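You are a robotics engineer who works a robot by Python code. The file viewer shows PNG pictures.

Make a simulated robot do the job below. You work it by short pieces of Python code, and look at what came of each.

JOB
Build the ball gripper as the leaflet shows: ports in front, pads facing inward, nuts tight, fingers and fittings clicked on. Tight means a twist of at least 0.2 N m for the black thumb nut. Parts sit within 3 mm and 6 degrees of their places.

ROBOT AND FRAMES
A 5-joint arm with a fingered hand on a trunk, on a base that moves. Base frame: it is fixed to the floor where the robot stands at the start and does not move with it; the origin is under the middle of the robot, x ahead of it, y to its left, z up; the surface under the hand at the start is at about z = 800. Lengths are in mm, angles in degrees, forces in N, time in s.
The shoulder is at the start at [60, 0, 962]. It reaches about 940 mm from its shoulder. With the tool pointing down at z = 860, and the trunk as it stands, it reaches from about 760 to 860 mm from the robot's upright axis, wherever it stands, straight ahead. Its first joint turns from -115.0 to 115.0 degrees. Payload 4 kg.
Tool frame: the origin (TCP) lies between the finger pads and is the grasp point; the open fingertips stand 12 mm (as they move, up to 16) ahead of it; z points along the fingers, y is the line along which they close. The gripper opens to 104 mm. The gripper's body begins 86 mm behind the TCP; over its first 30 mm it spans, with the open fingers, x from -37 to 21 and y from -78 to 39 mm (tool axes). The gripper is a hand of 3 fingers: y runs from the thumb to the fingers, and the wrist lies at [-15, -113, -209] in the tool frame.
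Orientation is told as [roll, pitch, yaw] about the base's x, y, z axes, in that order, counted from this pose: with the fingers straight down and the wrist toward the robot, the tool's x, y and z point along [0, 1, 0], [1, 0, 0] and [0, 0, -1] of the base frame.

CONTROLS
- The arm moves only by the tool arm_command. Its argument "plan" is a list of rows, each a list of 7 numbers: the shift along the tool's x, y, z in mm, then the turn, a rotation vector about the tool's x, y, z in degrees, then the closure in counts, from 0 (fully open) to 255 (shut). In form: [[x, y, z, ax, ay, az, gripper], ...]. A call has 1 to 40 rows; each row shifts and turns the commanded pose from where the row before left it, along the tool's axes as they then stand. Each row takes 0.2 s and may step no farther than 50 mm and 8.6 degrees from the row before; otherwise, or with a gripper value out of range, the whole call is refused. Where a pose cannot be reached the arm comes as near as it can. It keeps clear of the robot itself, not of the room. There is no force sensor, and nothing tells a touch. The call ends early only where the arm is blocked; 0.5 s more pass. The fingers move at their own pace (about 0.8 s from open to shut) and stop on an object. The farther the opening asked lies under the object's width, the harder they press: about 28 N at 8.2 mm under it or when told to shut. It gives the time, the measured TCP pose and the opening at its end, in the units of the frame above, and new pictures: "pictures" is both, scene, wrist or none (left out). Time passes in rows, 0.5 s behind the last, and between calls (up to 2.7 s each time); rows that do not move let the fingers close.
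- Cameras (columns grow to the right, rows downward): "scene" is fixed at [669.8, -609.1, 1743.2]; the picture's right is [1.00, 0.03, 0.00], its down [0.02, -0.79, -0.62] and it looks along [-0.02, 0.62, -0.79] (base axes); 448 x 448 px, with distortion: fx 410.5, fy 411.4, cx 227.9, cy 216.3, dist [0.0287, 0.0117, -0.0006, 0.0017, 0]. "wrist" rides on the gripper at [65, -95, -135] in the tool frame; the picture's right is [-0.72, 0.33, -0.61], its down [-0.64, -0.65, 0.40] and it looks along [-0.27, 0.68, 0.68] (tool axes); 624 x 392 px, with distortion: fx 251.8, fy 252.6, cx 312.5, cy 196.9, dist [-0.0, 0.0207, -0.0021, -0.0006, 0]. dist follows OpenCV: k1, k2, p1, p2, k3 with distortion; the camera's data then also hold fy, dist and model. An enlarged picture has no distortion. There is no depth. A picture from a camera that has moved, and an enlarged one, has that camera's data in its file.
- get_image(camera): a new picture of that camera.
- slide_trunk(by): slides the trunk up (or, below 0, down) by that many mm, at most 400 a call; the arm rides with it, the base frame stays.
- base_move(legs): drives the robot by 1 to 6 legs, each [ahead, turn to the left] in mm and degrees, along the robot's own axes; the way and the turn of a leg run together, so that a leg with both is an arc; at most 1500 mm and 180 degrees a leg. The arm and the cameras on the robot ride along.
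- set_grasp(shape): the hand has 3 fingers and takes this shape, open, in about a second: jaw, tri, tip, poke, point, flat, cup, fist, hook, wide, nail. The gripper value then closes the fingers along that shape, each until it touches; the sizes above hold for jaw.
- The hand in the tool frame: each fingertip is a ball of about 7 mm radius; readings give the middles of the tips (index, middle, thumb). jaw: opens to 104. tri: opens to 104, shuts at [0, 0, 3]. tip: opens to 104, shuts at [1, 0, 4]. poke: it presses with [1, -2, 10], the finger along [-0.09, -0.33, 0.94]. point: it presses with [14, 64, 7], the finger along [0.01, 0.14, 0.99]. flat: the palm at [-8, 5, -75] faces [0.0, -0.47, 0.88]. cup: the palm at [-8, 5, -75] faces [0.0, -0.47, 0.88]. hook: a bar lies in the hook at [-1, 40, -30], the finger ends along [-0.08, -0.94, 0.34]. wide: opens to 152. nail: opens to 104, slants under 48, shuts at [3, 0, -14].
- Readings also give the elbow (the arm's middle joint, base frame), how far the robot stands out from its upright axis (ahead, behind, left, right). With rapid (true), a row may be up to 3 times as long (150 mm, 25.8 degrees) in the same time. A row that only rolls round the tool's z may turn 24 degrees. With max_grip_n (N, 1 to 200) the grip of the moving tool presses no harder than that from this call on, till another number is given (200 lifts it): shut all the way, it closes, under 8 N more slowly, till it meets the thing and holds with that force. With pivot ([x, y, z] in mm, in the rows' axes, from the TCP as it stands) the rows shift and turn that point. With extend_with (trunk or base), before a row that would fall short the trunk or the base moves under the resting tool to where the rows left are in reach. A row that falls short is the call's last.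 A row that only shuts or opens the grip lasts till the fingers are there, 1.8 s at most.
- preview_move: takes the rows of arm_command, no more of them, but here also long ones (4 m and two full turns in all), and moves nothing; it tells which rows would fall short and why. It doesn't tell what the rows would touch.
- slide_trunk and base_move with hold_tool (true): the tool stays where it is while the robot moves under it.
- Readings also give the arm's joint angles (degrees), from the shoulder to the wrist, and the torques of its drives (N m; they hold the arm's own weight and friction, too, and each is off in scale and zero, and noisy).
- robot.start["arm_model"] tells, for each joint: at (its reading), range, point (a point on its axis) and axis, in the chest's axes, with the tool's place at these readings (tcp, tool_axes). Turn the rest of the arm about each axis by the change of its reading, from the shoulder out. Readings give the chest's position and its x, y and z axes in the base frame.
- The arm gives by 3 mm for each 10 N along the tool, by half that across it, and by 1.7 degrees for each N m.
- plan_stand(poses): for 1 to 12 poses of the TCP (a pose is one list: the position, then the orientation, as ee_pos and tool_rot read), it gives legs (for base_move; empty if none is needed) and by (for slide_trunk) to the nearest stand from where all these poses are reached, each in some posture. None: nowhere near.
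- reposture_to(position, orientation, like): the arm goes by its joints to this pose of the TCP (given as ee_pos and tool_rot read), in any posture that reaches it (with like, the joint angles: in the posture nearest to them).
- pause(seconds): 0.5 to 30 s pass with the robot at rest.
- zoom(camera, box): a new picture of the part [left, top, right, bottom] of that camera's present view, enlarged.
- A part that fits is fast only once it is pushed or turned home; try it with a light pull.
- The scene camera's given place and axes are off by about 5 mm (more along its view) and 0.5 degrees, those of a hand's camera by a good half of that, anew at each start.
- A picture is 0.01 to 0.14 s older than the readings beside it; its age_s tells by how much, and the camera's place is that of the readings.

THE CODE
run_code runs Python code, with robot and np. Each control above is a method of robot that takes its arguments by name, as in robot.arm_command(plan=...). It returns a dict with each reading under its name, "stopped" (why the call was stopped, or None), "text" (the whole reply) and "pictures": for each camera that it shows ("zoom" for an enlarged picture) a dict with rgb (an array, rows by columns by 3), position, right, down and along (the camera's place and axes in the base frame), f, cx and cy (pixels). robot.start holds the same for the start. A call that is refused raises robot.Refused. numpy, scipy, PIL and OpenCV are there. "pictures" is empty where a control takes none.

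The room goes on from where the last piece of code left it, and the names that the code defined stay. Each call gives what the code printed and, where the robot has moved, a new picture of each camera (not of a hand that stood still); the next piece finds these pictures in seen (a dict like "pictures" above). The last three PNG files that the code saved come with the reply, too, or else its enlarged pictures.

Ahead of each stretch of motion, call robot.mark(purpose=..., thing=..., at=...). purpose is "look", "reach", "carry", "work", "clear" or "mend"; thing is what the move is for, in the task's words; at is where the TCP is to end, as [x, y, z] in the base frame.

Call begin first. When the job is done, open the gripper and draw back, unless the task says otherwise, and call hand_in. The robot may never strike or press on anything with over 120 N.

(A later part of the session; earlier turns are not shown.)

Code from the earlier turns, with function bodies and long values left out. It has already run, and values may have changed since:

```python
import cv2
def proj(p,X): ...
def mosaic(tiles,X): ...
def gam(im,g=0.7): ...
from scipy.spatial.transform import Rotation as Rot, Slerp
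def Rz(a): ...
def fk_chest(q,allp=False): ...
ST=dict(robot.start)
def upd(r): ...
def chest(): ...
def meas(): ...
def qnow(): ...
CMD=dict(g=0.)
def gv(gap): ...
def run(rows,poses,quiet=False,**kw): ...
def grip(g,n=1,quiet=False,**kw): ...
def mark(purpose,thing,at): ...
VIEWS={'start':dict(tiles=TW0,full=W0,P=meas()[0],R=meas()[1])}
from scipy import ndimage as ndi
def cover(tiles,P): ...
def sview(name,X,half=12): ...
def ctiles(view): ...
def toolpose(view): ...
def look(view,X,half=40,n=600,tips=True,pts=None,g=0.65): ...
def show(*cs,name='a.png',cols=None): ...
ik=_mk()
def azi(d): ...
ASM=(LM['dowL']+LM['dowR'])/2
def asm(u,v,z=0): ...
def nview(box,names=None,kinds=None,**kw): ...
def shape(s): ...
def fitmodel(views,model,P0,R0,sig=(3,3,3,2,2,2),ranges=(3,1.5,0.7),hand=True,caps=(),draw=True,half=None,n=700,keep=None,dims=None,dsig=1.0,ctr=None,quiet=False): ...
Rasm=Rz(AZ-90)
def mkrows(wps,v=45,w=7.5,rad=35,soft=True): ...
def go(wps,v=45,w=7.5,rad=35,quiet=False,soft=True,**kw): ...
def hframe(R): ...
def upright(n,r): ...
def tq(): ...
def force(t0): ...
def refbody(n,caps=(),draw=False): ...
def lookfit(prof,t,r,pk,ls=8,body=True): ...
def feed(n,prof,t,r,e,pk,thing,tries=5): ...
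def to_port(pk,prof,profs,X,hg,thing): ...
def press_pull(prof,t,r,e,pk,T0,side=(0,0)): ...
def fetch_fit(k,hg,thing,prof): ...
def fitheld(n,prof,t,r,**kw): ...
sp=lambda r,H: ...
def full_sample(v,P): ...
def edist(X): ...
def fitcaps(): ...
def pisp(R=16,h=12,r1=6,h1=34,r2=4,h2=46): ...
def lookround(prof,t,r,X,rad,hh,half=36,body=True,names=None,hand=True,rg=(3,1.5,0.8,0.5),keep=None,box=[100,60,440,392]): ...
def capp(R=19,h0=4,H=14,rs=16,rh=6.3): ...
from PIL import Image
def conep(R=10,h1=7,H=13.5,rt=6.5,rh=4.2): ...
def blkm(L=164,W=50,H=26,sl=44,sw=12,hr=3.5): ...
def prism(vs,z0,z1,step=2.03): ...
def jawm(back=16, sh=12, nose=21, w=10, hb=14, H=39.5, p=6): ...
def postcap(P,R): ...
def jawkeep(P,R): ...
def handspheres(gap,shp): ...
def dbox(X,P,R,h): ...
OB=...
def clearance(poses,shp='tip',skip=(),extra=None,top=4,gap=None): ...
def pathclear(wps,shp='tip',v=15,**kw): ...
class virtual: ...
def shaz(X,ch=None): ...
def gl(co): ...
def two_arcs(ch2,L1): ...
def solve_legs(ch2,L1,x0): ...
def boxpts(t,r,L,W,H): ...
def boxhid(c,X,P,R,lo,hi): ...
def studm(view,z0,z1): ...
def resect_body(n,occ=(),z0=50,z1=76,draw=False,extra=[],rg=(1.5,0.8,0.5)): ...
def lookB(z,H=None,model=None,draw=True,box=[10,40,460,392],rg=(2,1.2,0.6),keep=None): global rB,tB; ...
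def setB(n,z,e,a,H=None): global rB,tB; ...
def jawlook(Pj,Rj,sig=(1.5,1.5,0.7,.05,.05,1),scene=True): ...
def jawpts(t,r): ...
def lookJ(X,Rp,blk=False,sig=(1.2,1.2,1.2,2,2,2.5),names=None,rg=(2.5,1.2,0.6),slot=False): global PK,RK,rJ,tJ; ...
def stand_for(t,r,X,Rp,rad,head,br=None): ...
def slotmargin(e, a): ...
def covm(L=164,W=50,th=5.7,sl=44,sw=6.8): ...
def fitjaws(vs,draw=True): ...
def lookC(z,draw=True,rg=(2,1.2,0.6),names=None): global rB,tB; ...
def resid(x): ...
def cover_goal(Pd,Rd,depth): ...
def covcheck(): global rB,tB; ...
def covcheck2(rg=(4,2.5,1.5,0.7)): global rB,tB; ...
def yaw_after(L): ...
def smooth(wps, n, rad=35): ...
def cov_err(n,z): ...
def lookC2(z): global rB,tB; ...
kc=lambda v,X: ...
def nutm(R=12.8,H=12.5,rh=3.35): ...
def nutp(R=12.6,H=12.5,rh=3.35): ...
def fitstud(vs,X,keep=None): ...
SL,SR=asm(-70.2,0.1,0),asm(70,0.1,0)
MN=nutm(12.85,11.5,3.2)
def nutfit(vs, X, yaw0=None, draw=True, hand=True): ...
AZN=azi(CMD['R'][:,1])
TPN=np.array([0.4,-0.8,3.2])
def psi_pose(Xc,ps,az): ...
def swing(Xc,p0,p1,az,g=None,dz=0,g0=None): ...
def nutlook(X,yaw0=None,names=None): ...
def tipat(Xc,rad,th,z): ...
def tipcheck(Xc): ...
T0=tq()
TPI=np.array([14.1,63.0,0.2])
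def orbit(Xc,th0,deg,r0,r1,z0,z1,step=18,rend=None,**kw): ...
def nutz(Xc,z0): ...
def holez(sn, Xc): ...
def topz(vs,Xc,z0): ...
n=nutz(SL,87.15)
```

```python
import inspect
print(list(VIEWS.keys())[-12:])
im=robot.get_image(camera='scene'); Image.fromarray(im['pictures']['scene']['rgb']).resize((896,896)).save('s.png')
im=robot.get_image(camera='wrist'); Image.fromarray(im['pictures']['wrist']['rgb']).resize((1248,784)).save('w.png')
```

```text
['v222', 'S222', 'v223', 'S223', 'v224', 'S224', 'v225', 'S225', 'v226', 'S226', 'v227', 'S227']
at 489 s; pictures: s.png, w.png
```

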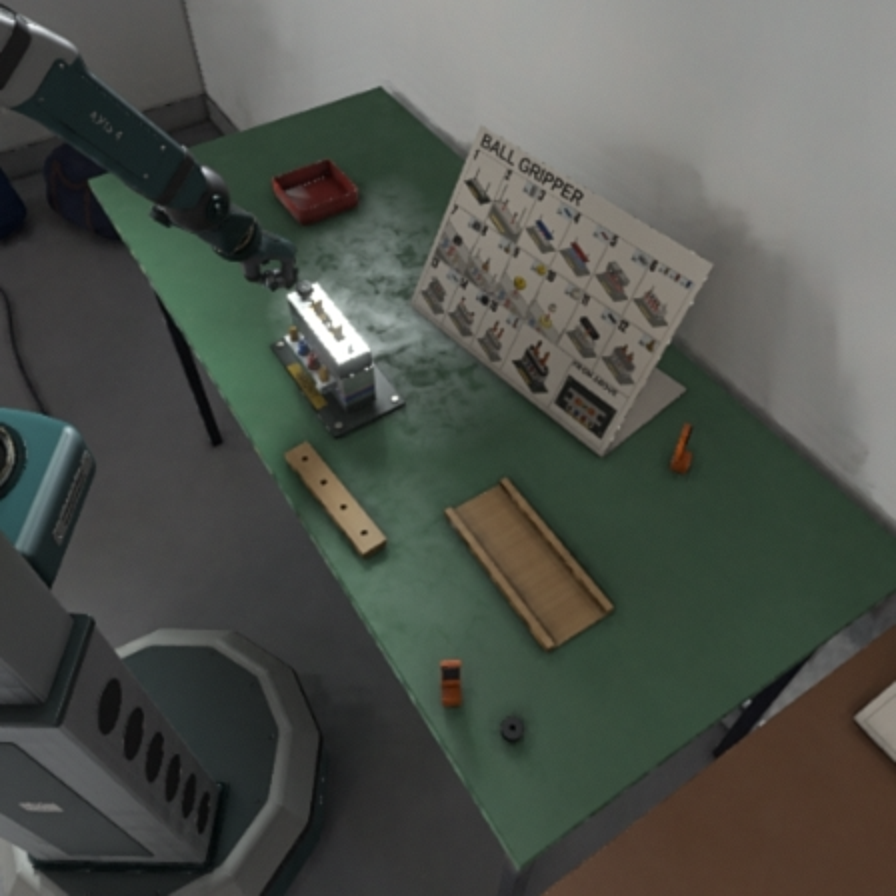

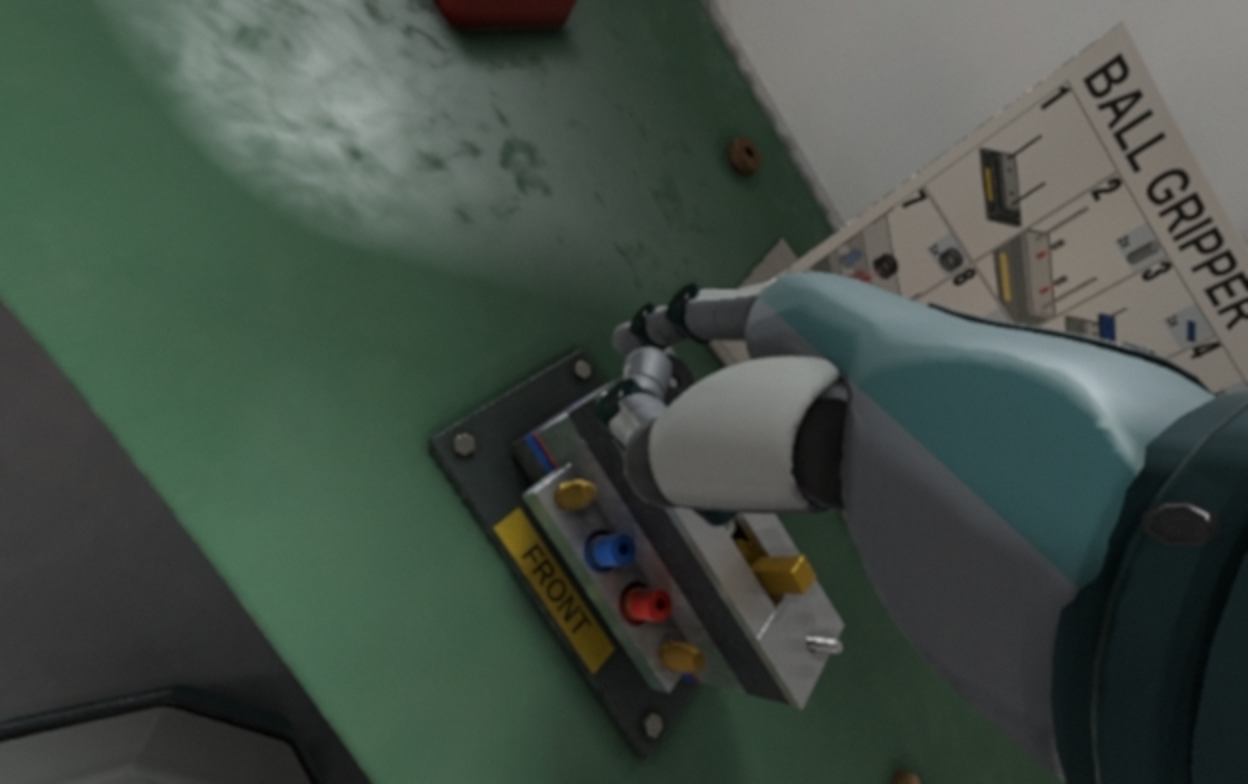

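```python
a=robot.zoom(camera='scene',box=[225,150,300,225])['pictures']['zoom']['rgb']
b=robot.zoom(camera='scene',box=[255,160,330,235])['pictures']['zoom']['rgb']
Image.fromarray(np.hstack([gam(a,0.7),gam(b,0.7)])).resize((1500,750),Image.LANCZOS).save('a.png')
print(OB.keys())
for k in ('studL','studR','postL','postR','fingA','fingB','stack'): print(k,OB[k])
```

```text
dict_keys(['table', 'leaflet', 'stack', 'ports', 'studL', 'studR', 'wall', 'fingA', 'fingB', 'postL', 'postR'])
studL (array([425.41, 301.97, 885.26]), array([[ 0.57,  0.82,  0.  ],
       [-0.82,  0.57, -0.  ],
       [-0.  ,  0.  ,  1.  ]]), array([ 3.,  3., 44.]))
studR (array([504.8 , 186.66, 885.26]), array([[ 0.57,  0.82,  0.  ],
       [-0.82,  0.57, -0.  ],
       [-0.  ,  0.  ,  1.  ]]), array([ 3.,  3., 44.]))
postL (array([446.96, 270.67, 914.26]), array([[ 0.57,  0.82,  0.  ],
       [-0.82,  0.57, -0.  ],
       [-0.  ,  0.  ,  1.  ]]), array([ 6.,  6., 20.]))
postR (array([482.97, 218.37, 914.26]), array([[ 0.57,  0.82,  0.  ],
       [-0.82,  0.57, -0.  ],
       [-0.  ,  0.  ,  1.  ]]), array([ 6.,  6., 20.]))
fingA (array([965.35,  88.  , 840.  ]), array([[ 0.57,  0.82,  0.  ],
       [-0.82,  0.57, -0.  ],
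       [-0.  ,  0.  ,  1.  ]]), array([15., 15., 40.]))
fingB (array([ 653.55, -261.47,  840.  ]), array([[ 0.57,  0.82,  0.  ],
       [-0.82,  0.57, -0.  ],
       [-0.  ,  0.  ,  1.  ]]), array([15., 15., 40.]))
stack (array([465.1 , 244.32, 861.56]), array([[ 0.57,  0.82,  0.  ],
       [-0.82,  0.57, -0.  ],
       [-0.  ,  0.  ,  1.  ]]), array([82., 25., 53.]))
at 489 s; pictures: a.png
```

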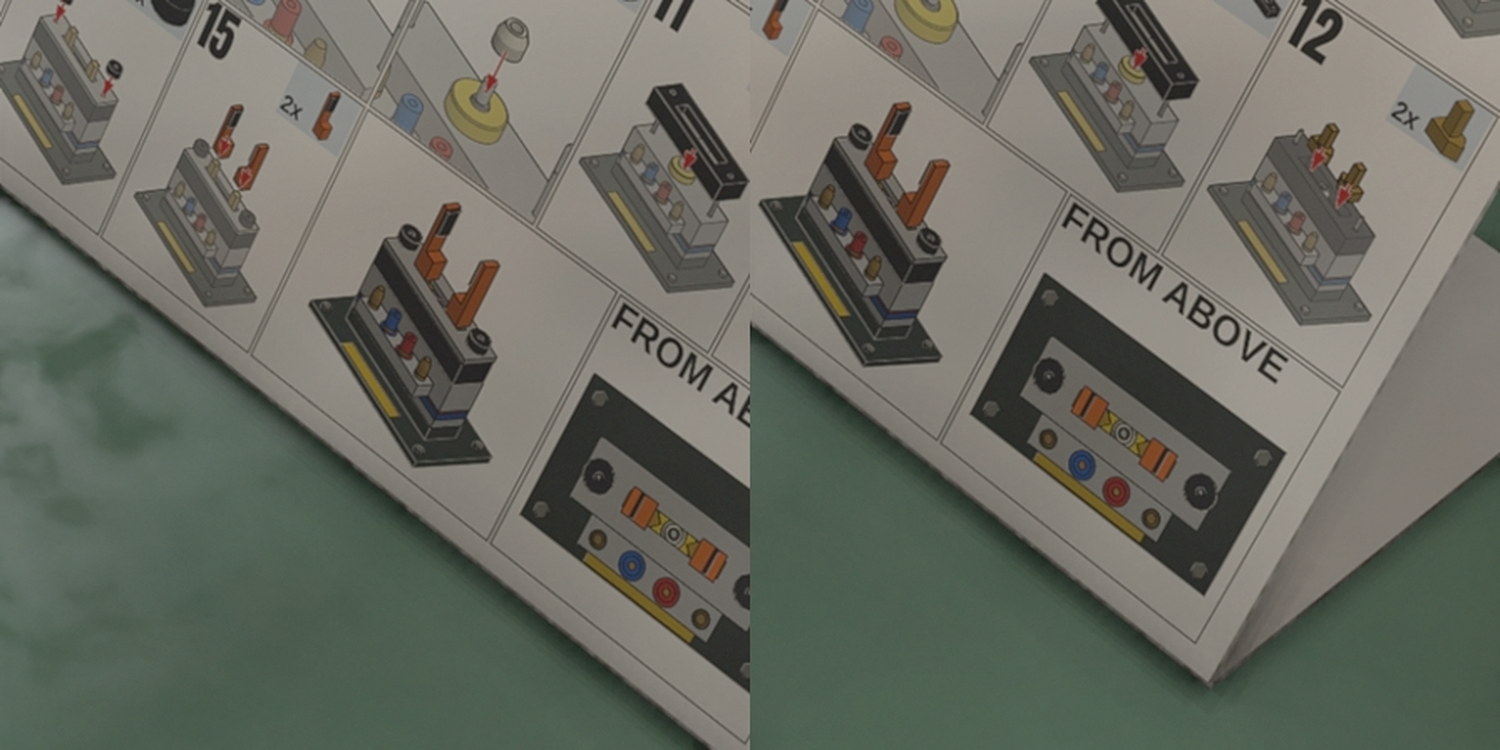

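```python
XN=SL+[0,0,89.5]
p0=psi_pose(XN,-35,AZN)
print(p0, CMD['P'])
up=CMD['P']+[0,0,18]
above=(p0[0]+[0,0,36],p0[1],p0[2])
wp=[(up,),above]
rows,poses=mkrows(wp,v=25,w=7,rad=10)
tipz=[np.round(Rasm.T@(o[:3]+R@TPI-ASM),0) for o,R in poses];print(np.array(tipz))
mark('reach','left thumb nut',p0[0])
run(rows,poses)
shape('tip')
print(pathclear([(p0[0]+[0,0,14],p0[1],p0[2],gv(42)),(p0[0],p0[1],p0[2],gv(42))],skip=('studL',)))
```

```text
(array([424.26, 303.03, 927.77]), np.float64(134.92698962562545), np.float64(-41.29168413773298)) [382.35 254.14 933.98]
[[ -89.   -8.   99.]
 [ -95.   -3.  109.]
 [-102.    2.  112.]
 [-108.    7.  115.]
 [-113.   12.  117.]
 [-119.   16.  119.]
 [-124.   21.  120.]
 [-127.   24.  121.]
 [-128.   26.  122.]
 [-129.   27.  122.]
 [-129.   27.  122.]]
t 491.8 P [426.4 303.9 965.8] uv [ -8.48 523.55] P-cmd [2.14 0.87 2.03] rot err [ 0.3   0.04 -0.24] gap 0.1 tips [[13.2, 61.8, 0.5], [-9.3, -7.0, -56.8], [17.6, 29.7, -27.4]] stop None
clearance [('stack', (3.4, 'thumb')), ('postL', (6.7, 'thumb')), ('ports', (34.6, 'thumb')), ('postR', (56.3, 'thumb'))]
3.4
at 493 s; pictures: scene, wrist
```

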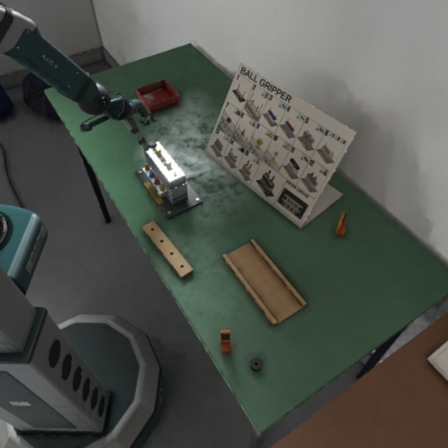

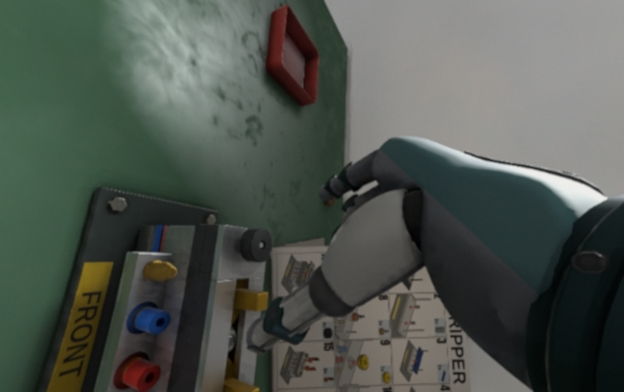

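```python
n=nview([90,170,400,392],['boltFL','boltBL','labFL','labFR','pB','pR']);sn='S'+n[1:];sview(sn,[SL+[0,0,90],asm(0,0,95)],22)
Pn,Rn_=nutfit([n,sn],SL+[0,0,82.8])
Pt,Rt=toolpose(n);print('tool minus cmd',Rasm.T@(Pt-CMD['P']),'pinch minus nut',Rasm.T@(Pt+Rt@TPN-Pn))
show(look(n,SL+[0,0,88],24,600,tips=False,g=0.5),look(sn,SL+[0,0,88],24,600,tips=False,g=0.5),name='b.png')
```

```text
resect [ 0.41 -0.41 -1.08 -0.01 -0.03 -0.09] {'boltFL': 0.04, 'boltBL': 0.28, 'pB': 0.08, 'pR': 0.02}
fit d [ 0.02 -0.02 -0.03 -0.2   0.06  0.57] sd [0.1  0.11 0.11 0.27 0.27 1.77] [('v228', 67, 59), ('S228', 58, 30)] 
nut [-70.03  -0.1   82.49] yaw mod 30 23.9 [24.5 16.9 23.3]
tool minus cmd [0.33 1.45 0.89] pinch minus nut [ 0.14  1.65 43.89]
at 502 s; pictures: a.png, b.png
```

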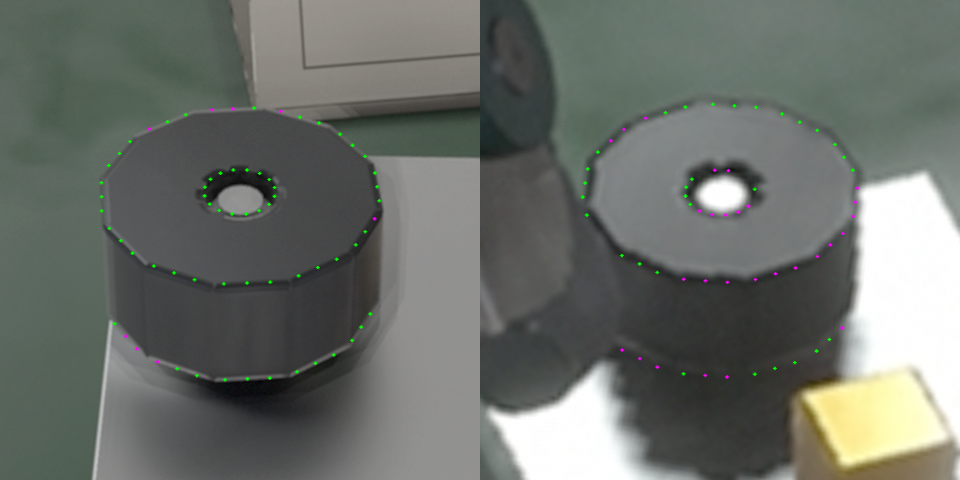

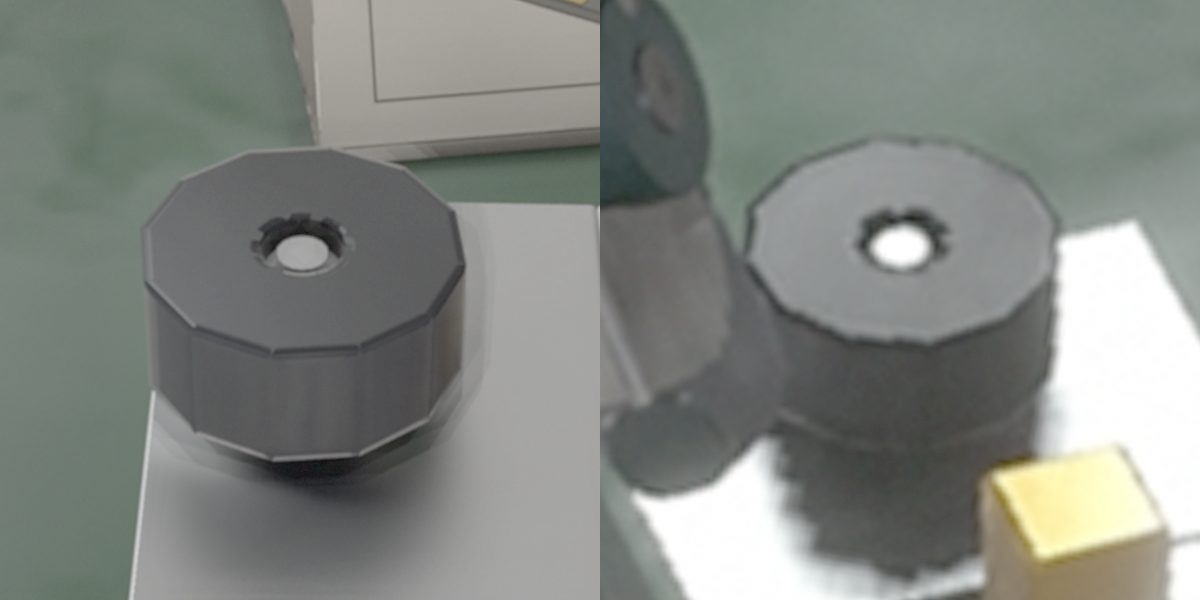

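```python
XNc=XN-Rasm@[0.1,0.9,0.6]
p0=psi_pose(XNc,-35,AZN)
wp=[(p0[0]+[0,0,22],p0[1],p0[2],gv(42)),(p0[0],p0[1],p0[2],gv(38))]
pathclear(wp,skip=('studL',),rad=3,v=5)
rows,poses=mkrows(wp,v=6,w=5,rad=3,soft=False);print(len(rows))
run(rows,poses)
n=nview([130,100,440,392],['boltFL','boltBL','labFL','labFR','pB','pR']);sn='S'+n[1:];sview(sn,[SL+[0,0,90]],22)
Pt,Rt=toolpose(n);print('pinch minus nut (left,ahead,up)',hframe(Rt).T@(Pt+Rt@TPN-SL))
show(look(n,SL+[0,0,88],35,600,g=0.5),look(sn,SL+[0,0,88],35,600,g=0.5),name='b.png');print(tq())
```

```text
clearance [('stack', (2.8, 'thumb')), ('postL', (7.7, 'thumb')), ('ports', (34.1, 'thumb')), ('postR', (56.0, 'thumb'))]
8
t 506.0 P [426.5 304.6 929.3] uv [ -9.   524.03] P-cmd [3.02 2.   2.12] rot err [ 0.19 -0.18 -0.25] gap 37.7 tips [[0.2, 25.0, 3.6], [-8.4, -4.2, -47.0], [-0.4, -28.0, 3.3]] stop None
resect [ 0.22  0.37 -0.77  0.04 -0.02 -0.1 ] {'boltFL': 0.07, 'boltBL': 0.15, 'pB': 0.13}
pinch minus nut (left,ahead,up) [-1.23  2.04 90.2 ]
[  0.21 -13.38  -4.8   -0.69   0.  ]
at 506 s; pictures: scene, wrist, a.png, b.png
```

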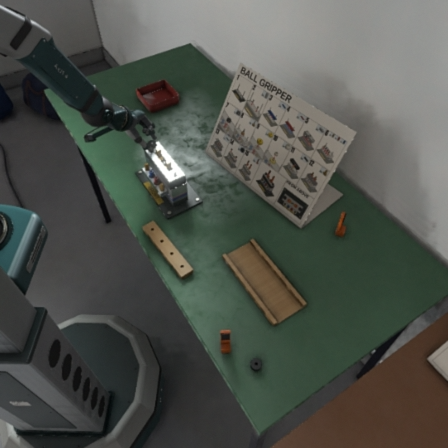

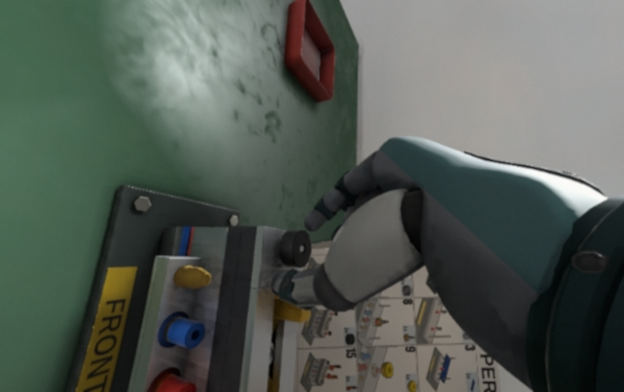

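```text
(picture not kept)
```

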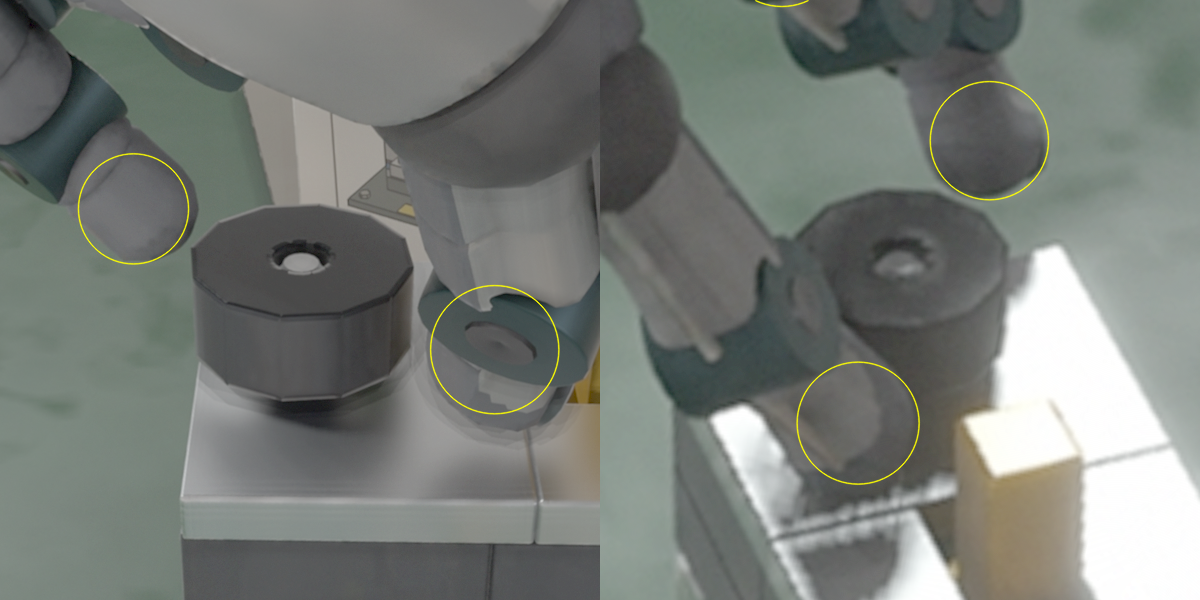

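```python
d=hframe(Rt)@np.array([0.9,-1.5,-0.7]);XNc=XNc+d
p0=psi_pose(XNc,-35,AZN)
go([(p0[0],p0[1],p0[2],gv(30))],v=2,quiet=True)
T0=tq();Tfree=T0.copy()
grip(255,max_grip_n=28)
def nutstate(X,yaw0=None,names=None):
    n=nview([130,100,440,392],names or ['boltFL','boltBL','labFL','labFR','pB','pR']);sn='S'+n[1:];sview(sn,[X+[0,0,7]],18)
    P,R=nutfit([n,sn],X,yaw0);Pt,Rt=toolpose(n);tp=Pt+np.array(ST['fingertips'])@Rt.T;c=tp[0]-tp[2]
    print('pinch minus nut (left,ahead,up)',hframe(Rt).T@((tp[0]+tp[2])/2-P),'tool y az',round(azi(Rt[:,1])-AZN,1),'tips line az',round(azi(c)-AZN,1),'tq',tq(),'gap',ST['finger_gap'])
    return n,P,R
n,Pn,Rn_=nutstate(SL+[0,0,82.5],24)
```

```text
t 508.0 P [424.5 302.8 927.4] uv [ -8.65 521.36] P-cmd [1.98 1.66 0.92] rot err [ 0.19 -0.17 -0.15] gap 21.0 tips [[-0.4, 16.6, 2.8], [-9.0, -3.1, -52.7], [-0.8, -18.1, 2.5]] stop None
resect [ 0.42 -0.07  0.08  0.04 -0.02 -0.09] {'boltFL': 0.07, 'boltBL': 0.13, 'pB': 0.07}
fit d [ 0.09 -0.02 -0.08 -0.07  0.01  0.01] sd [0.12 0.14 0.11 0.27 0.27 2.23] [('v230', 51, 43), ('S230', 42, 25)] 
nut [-70.05   0.09  82.02] yaw mod 30 25.6 [25.6]
pinch minus nut (left,ahead,up) [0.19 0.43 7.6 ] tool y az 34.8 tips line az 35.1 tq [  0.15 -13.81  -5.88  -1.37   0.02] gap 21.0
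at 508 s; pictures: scene, wrist, a.png
```

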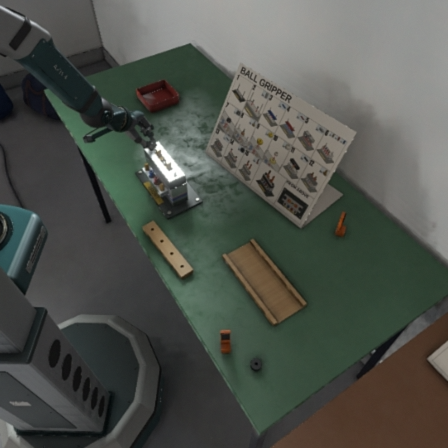

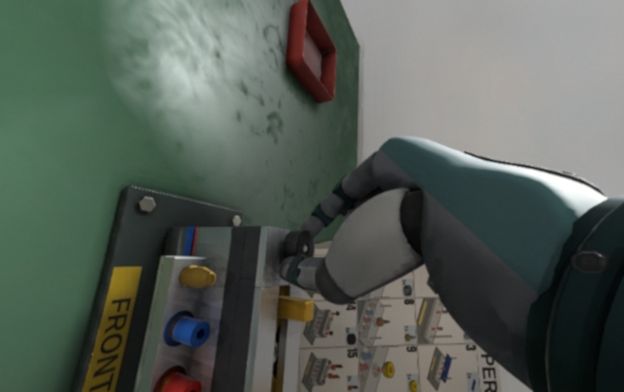

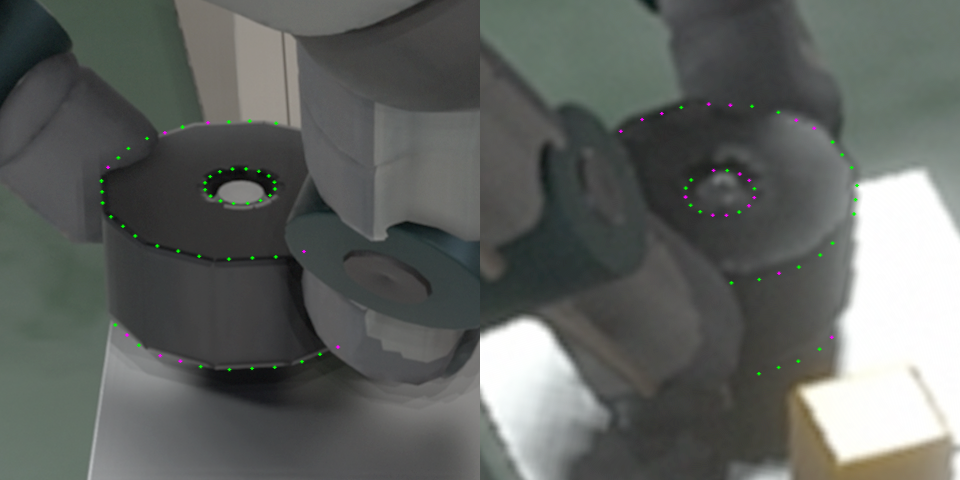

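```python
mark('work','left thumb nut',psi_pose(XNc,35,AZN)[0])
T1=tq()
go(swing(XNc,-35,-15,AZN),v=20,w=5,rad=1,soft=False)
n,Pn,Rn_=nutstate(SL+[0,0,82.3])
```

```text
t 509.7 P [427.2 303.  927.9] uv [ -7.28 523.69] P-cmd [3.46 1.89 1.22] rot err [-0.2   0.05 -0.05] gap 20.3 tips [[-0.4, 16.6, 2.8], [-7.9, -2.1, -59.6], [-1.8, -17.2, 2.0]] stop None
resect [-0.96  0.06 -0.43  0.04 -0.01  0.01] {'boltFL': 0.02, 'boltBL': 0.12, 'labFL': 0.11, 'pB': 0.26}
fit d [-0.11 -0.15  0.13 -0.13 -0.05  0.85] sd [0.1  0.13 0.12 0.28 0.27 2.12] [('v231', 51, 37), ('S231', 42, 22)] 
nut [-70.04  -0.51  82.79] yaw mod 30 22.9 [28.1 10.3 22.1]
pinch minus nut (left,ahead,up) [-0.32  1.48  7.17] tool y az 15.0 tips line az 17.1 tq [  1.65 -13.84  -5.76  -0.96   0.03] gap 20.3
at 510 s; pictures: scene, wrist, a.png
```

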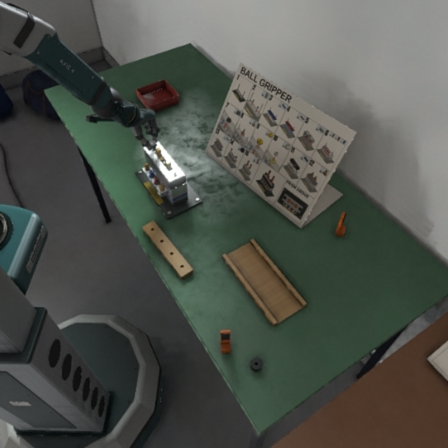

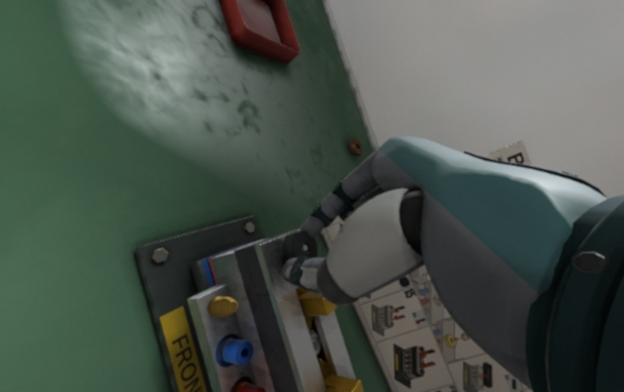

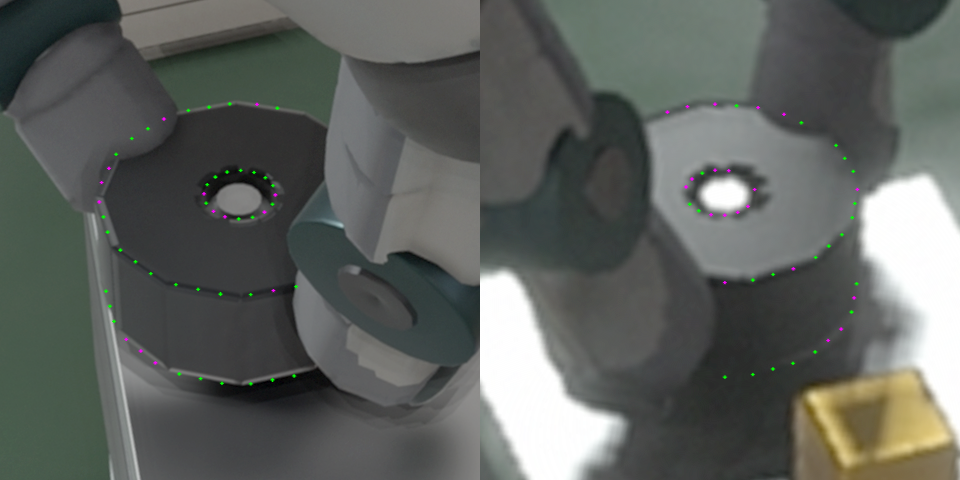

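```python
def toprect(v,X,half=16,n=500,g=0.45):
    s=np.linspace(-half,half,n);U,V=np.meshgrid(s,-s);G=X+U[...,None]*Rasm[:,0]+V[...,None]*Rasm[:,1]
    ts=cover(ctiles(v),X[None]+np.array([[0,0,0],[13,0,0],[-13,0,0],[0,13,0],[0,-13,0]])) or ctiles(v)[:1]
    im=mosaic(ts,G).astype(float);im=np.clip((im/ max(np.percentile(im[n//5:-n//5,n//5:-n//5],85)*1.6,1)),0,1)**0.8*255
    return im.astype(np.uint8)
def ticks(im,half=16):
    n=im.shape[0];im=im.copy()
    for a in range(0,360,10):
        d=np.array([np.cos(np.radians(a)),-np.sin(np.radians(a))]);r0,r1=(13.6,15.5) if a%30==0 else (14.2,15)
        cv2.line(im,tuple(((n/2+d*r0*n/2/half)*16).astype(int)),tuple(((n/2+d*r1*n/2/half)*16).astype(int)),(255,255,0),1,cv2.LINE_AA,4)
    return im
print(Rasm)
show(*[ticks(toprect(v,SL+[0,0,94.1])) for v in('v228','v230','v231')],name='a.png')
```

```text
[[ 0.57  0.82  0.  ]
 [-0.82  0.57 -0.  ]
 [-0.    0.    1.  ]]
at 510 s; pictures: a.png
```

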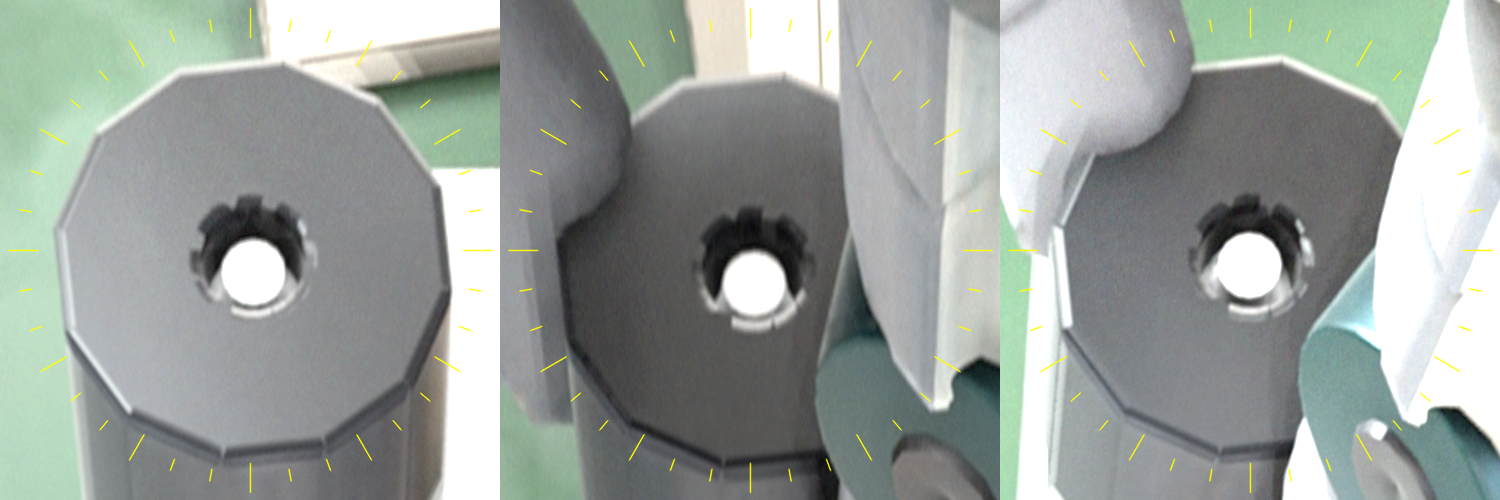

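```python
for i in range(6):
    upd(robot.pause(seconds=0.5));print(ST['clock'],tq(),ST['fingertips'],ST['finger_gap'],ST['joint angles'])
print(Tfree,T1)
```

```text
510.2 [  1.34 -14.61  -5.81  -0.86  -0.04] [[-0.4, 16.6, 2.8], [-7.9, -2.1, -59.6], [-1.8, -17.2, 2.0]] 20.3 [35.4, 25.0, 0.0, 124.7, 0.0, -7.9, -17.1]
510.7 [  1.01 -14.21  -5.9   -0.78   0.  ] [[-0.4, 16.6, 2.8], [-7.9, -2.1, -59.6], [-1.8, -17.2, 2.0]] 20.3 [35.4, 25.0, 0.0, 124.6, 0.0, -7.9, -17.2]
511.2 [  0.98 -14.37  -5.75  -0.78   0.06] [[-0.4, 16.6, 2.8], [-7.9, -2.1, -59.6], [-1.8, -17.2, 2.0]] 20.3 [35.4, 25.0, 0.0, 124.6, 0.0, -7.9, -17.2]
511.7 [  0.3  -14.59  -5.7   -0.66   0.14] [[-0.4, 16.6, 2.8], [-7.9, -2.1, -59.6], [-1.7, -16.5, 2.5]] 20.4 [35.4, 25.0, 0.0, 124.6, 0.0, -7.8, -17.2]
512.2 [  0.34 -14.19  -5.4   -0.69   0.15] [[-0.4, 16.6, 2.8], [-7.9, -2.1, -59.6], [-1.7, -16.5, 2.5]] 20.4 [35.4, 25.0, 0.0, 124.6, 0.0, -7.8, -17.2]
512.7 [  0.48 -14.21  -5.52  -0.61   0.19] [[-0.4, 16.6, 2.8], [-7.9, -2.1, -59.6], [-1.7, -16.5, 2.5]] 20.4 [35.4, 25.0, 0.0, 124.6, 0.0, -7.8, -17.2]
[  0.36 -13.02  -4.55  -0.64   0.03] [  0.15 -13.81  -5.88  -1.37   0.02]
at 513 s; pictures: scene, wrist
```

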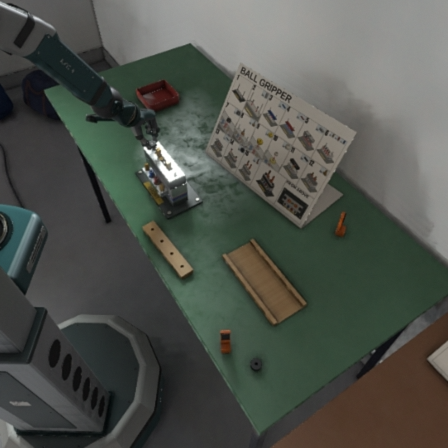

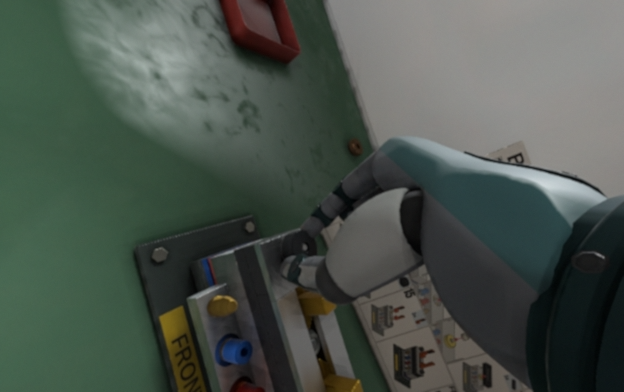

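```python
def jac6():
    q=qnow();p0,R0_=fk_chest(q);J=[]
    for e in np.eye(5):
        p,R=fk_chest(q+0.01*e);J.append(np.r_[(p-p0)/np.radians(0.01)/1000,Rot.from_matrix(R@R0_.T).as_rotvec()/np.radians(0.01)])
    J=np.array(J);Rc=Rz(chest()[1]);H=hframe(meas()[1]);A=H.T@Rc
    return np.hstack([J[:,:3]@A.T,J[:,3:]@A.T])
np.set_printoptions(precision=3,suppress=True)
print(jac6())
for i in range(6):
    upd(robot.pause(seconds=0.5));print(ST['clock'],tq(),ST['fingertips'],ST['finger_gap'],ST['joint angles'])
print(ik(CMD['P'],CMD['b'],CMD['r'])[0])
```

```text
[[-0.491 -0.115 -0.     0.    -0.    -1.   ]
 [ 0.048 -0.198 -0.505  0.972  0.236  0.   ]
 [ 0.117 -0.482 -0.327  0.972  0.236  0.   ]
 [ 0.049 -0.203 -0.116  0.972  0.236  0.   ]
 [ 0.036  0.012  0.002 -0.146  0.601 -0.786]]
513.2 [  0.21 -13.81  -5.24  -0.64   0.14] [[-0.4, 16.6, 2.8], [-7.9, -2.1, -59.6], [-1.7, -16.5, 2.5]] 20.4 [35.4, 25.0, 0.0, 124.6, 0.0, -7.8, -17.2]
513.7 [ -0.07 -14.09  -5.18  -0.68   0.13] [[-0.4, 16.6, 2.8], [-7.9, -2.1, -59.6], [0.1, -17.1, 2.4]] 20.4 [35.4, 25.0, 0.0, 124.6, 0.0, -7.8, -17.3]
514.2 [ -0.05 -13.82  -5.64  -0.75   0.18] [[-0.4, 16.6, 2.8], [-7.9, -2.1, -59.6], [0.1, -17.1, 2.4]] 20.4 [35.4, 25.0, 0.0, 124.6, 0.0, -7.7, -17.3]
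514.8 [ -0.03 -13.9   -4.99  -0.74   0.2 ] [[-0.4, 16.6, 2.8], [-7.9, -2.1, -59.6], [0.1, -17.1, 2.4]] 20.4 [35.4, 25.0, 0.0, 124.6, 0.0, -7.7, -17.3]
515.3 [ -0.08 -14.04  -5.24  -0.72   0.23] [[-0.4, 16.6, 2.8], [-7.9, -2.1, -59.6], [0.1, -17.1, 2.4]] 20.4 [35.4, 25.0, 0.0, 124.6, 0.0, -7.7, -17.3]
515.8 [ -0.25 -14.25  -5.53  -0.68   0.18] [[-0.4, 16.6, 2.8], [-7.9, -2.1, -59.6], [0.1, -17.1, 2.4]] 20.4 [35.4, 25.0, 0.0, 124.6, 0.0, -7.7, -17.3]
[ 35.352  25.058 125.292  -8.59  -17.079]
at 516 s; pictures: scene, wrist
```

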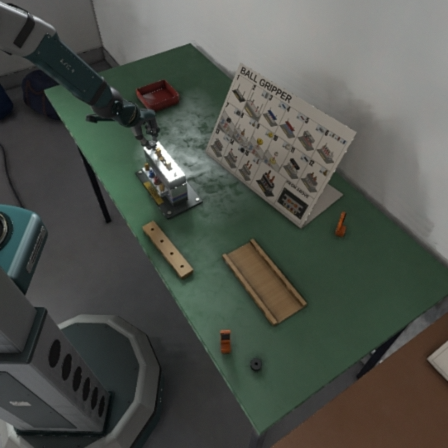

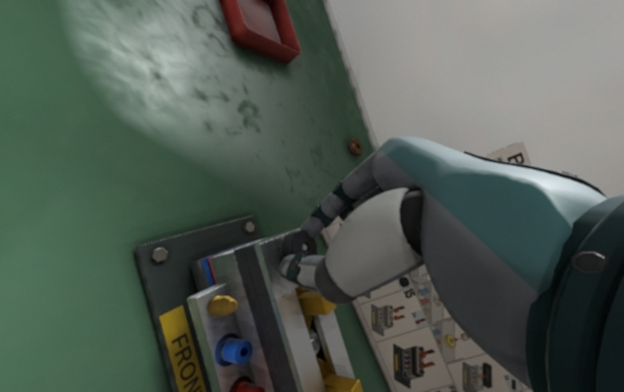

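```python
def twist_est(t0):
    J=jac6();d=tq()-t0;w=1/np.array([0.25,0.35,0.3,0.08,0.035])
    A=J[:,[0,1,2,5]];x=np.linalg.lstsq(A*w[:,None],d*w,rcond=None)[0];return x
def twist_q17(t0):
    J=jac6();d=tq()-t0;A=J[[0,4]][:,[0,5]];return np.linalg.solve(A,d[[0,4]])
TZ=np.array([0.2,0,0,0,0.01])
ps=-15
for p1 in(-5,5,15,25,35):
    go(swing(XNc,ps,p1,AZN),v=20,w=7,rad=1,soft=False,quiet=True);ps=p1
    print(ST['clock'],p1,tq(),'F,Mz',twist_q17(TZ),ST['fingertips'][0],ST['fingertips'][2],ST['finger_gap'])
n=nview([130,100,440,392],['boltFL','boltBL','labFL','labFR','pB','pR']);sn='S'+n[1:];sview(sn,[SL+[0,0,90]],18)
show(*[ticks(toprect(v,SL+[0,0,94.1])) for v in('v231',n,sn)],name='a.png');show(look(n,SL+[0,0,88],30,600,g=0.5),look(sn,SL+[0,0,88],30,600,g=0.5),name='b.png')
```

```text
516.8 -5 [  1.05 -13.22  -4.26  -0.41   0.14] F,Mz [-1.254 -0.219] [-0.4, 16.6, 2.8] [-0.5, -15.9, 2.2] 20.3
517.7 5 [  1.62 -13.23  -4.28  -0.32   0.18] F,Mz [-2.216 -0.31 ] [-0.4, 16.6, 2.8] [-2.3, -16.1, 1.9] 19.7
519.4 15 [  1.53 -13.08  -5.73  -0.78   0.22] F,Mz [-2.02  -0.353] [2.5, 15.6, 2.5] [0.6, -16.7, 2.2] 20.8
520.3 25 [  1.39 -12.31  -4.45  -0.34   0.24] F,Mz [-1.802 -0.378] [2.0, 17.9, 2.7] [0.6, -16.7, 2.2] 20.2
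522.1 35 [  1.96 -13.75  -5.07  -1.39   0.39] F,Mz [-2.747 -0.649] [0.9, 16.5, 2.8] [2.6, -15.6, 1.1] 19.6
resect [ 0.177  0.368 -0.454  0.068 -0.065 -0.054] {'boltFL': 0.07, 'boltBL': 0.14, 'labFL': 0.18, 'pB': 0.13, 'pR': 0.1}
at 522 s; pictures: scene, wrist, a.png, b.png
```

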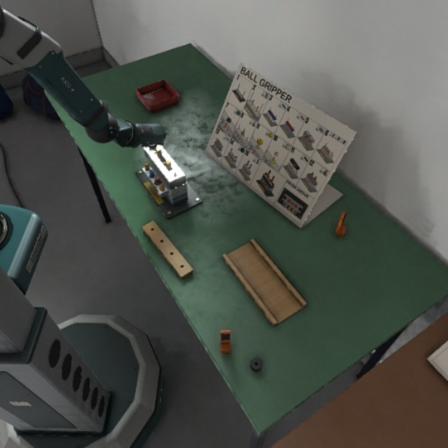

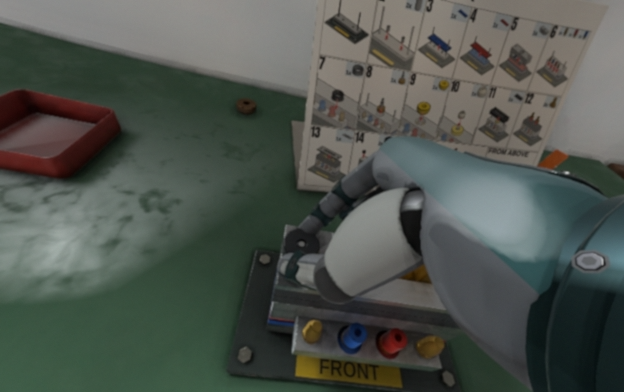

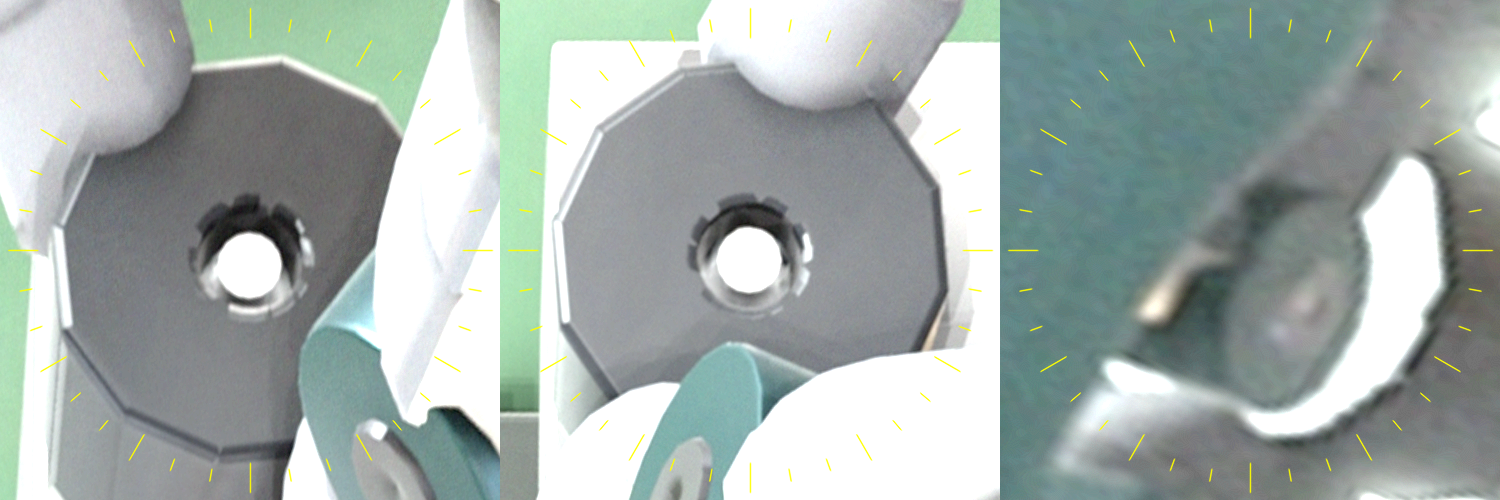

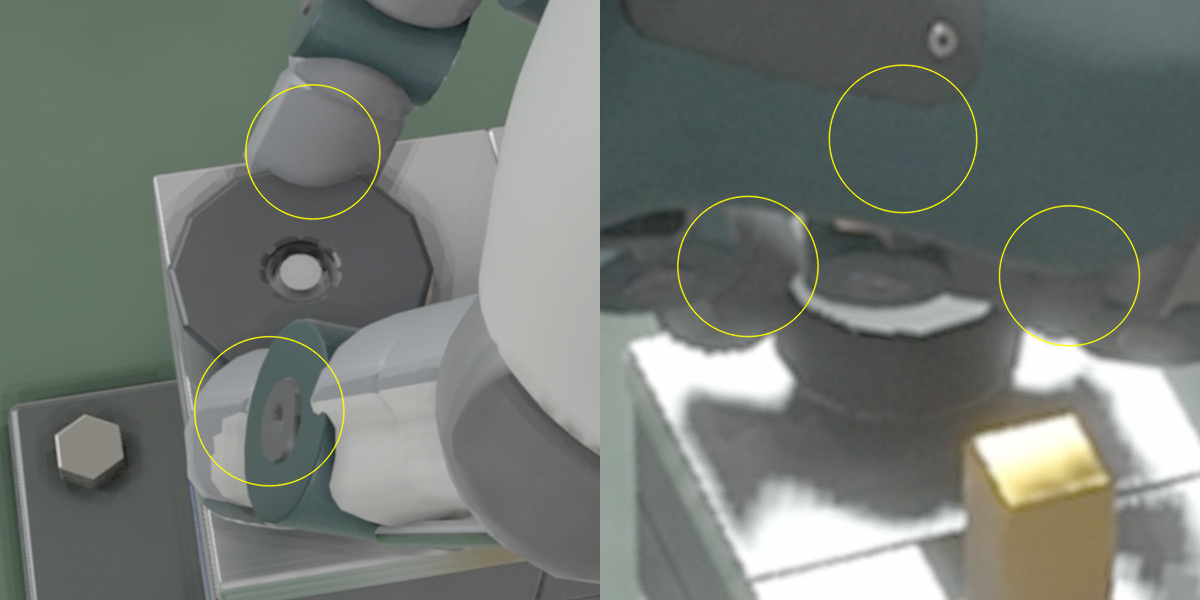

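```python
print(jac6())
for i in range(8):
    upd(robot.pause(seconds=0.5));print(ST['clock'],tq(),twist_q17(TZ),ST['fingertips'][0],ST['fingertips'][2],ST['finger_gap'],ST['joint angles'][-1])
print(ik(CMD['P'],CMD['b'],CMD['r'])[0])
n2=nview([130,100,440,392],['boltFL','boltBL','labFL','labFR','pB','pR'])
show(*[ticks(toprect(v,SL+[0,0,94.1])) for v in('v231',n,n2)],name='a.png')
```

```text
[[-0.405  0.298 -0.     0.    -0.    -1.   ]
 [-0.11  -0.173 -0.501  0.845 -0.535  0.   ]
 [-0.264 -0.417 -0.319  0.845 -0.535  0.   ]
 [-0.094 -0.149 -0.157  0.845 -0.535  0.   ]
 [ 0.027  0.012  0.025  0.383  0.605 -0.698]]
522.6 [  1.61 -14.15  -5.96  -1.43   0.42] [-1.857 -0.658] [0.9, 16.5, 2.8] [2.6, -15.6, 1.1] 19.6 42.0
523.1 [  1.73 -14.3   -5.93  -1.45   0.41] [-2.16  -0.655] [0.9, 16.5, 2.8] [2.6, -15.6, 1.1] 19.6 42.0
523.6 [  1.82 -14.35  -5.76  -1.43   0.43] [-2.299 -0.689] [0.9, 16.5, 2.8] [2.6, -15.6, 1.1] 19.6 42.0
524.1 [  1.69 -14.4   -5.98  -1.51   0.49] [-1.811 -0.756] [0.9, 16.5, 2.8] [2.6, -15.6, 1.1] 19.6 42.0
524.6 [  1.41 -14.15  -5.46  -1.32   0.45] [-1.306 -0.68 ] [0.9, 16.5, 2.8] [2.6, -15.6, 1.1] 19.6 42.0
525.1 [  1.81 -14.52  -5.65  -1.39   0.48] [-2.11  -0.753] [0.9, 16.5, 2.8] [2.6, -15.6, 1.1] 19.6 42.0
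525.6 [  1.55 -14.5   -5.71  -1.4    0.52] [-1.395 -0.783] [0.9, 16.5, 2.8] [2.6, -15.6, 1.1] 19.6 42.0
526.1 [  1.5  -13.98  -5.92  -1.41   0.48] [-1.412 -0.727] [0.9, 16.5, 2.8] [2.6, -15.6, 1.1] 19.6 42.0
[ 39.205  26.16  133.426 -25.185  42.458]
resect [ 0.087  0.26  -0.458  0.072 -0.067 -0.087] {'boltFL': 0.08, 'boltBL': 0.12, 'labFL': 0.16, 'pB': 0.14, 'pR': 0.13}
at 526 s; pictures: scene, wrist, a.png
```

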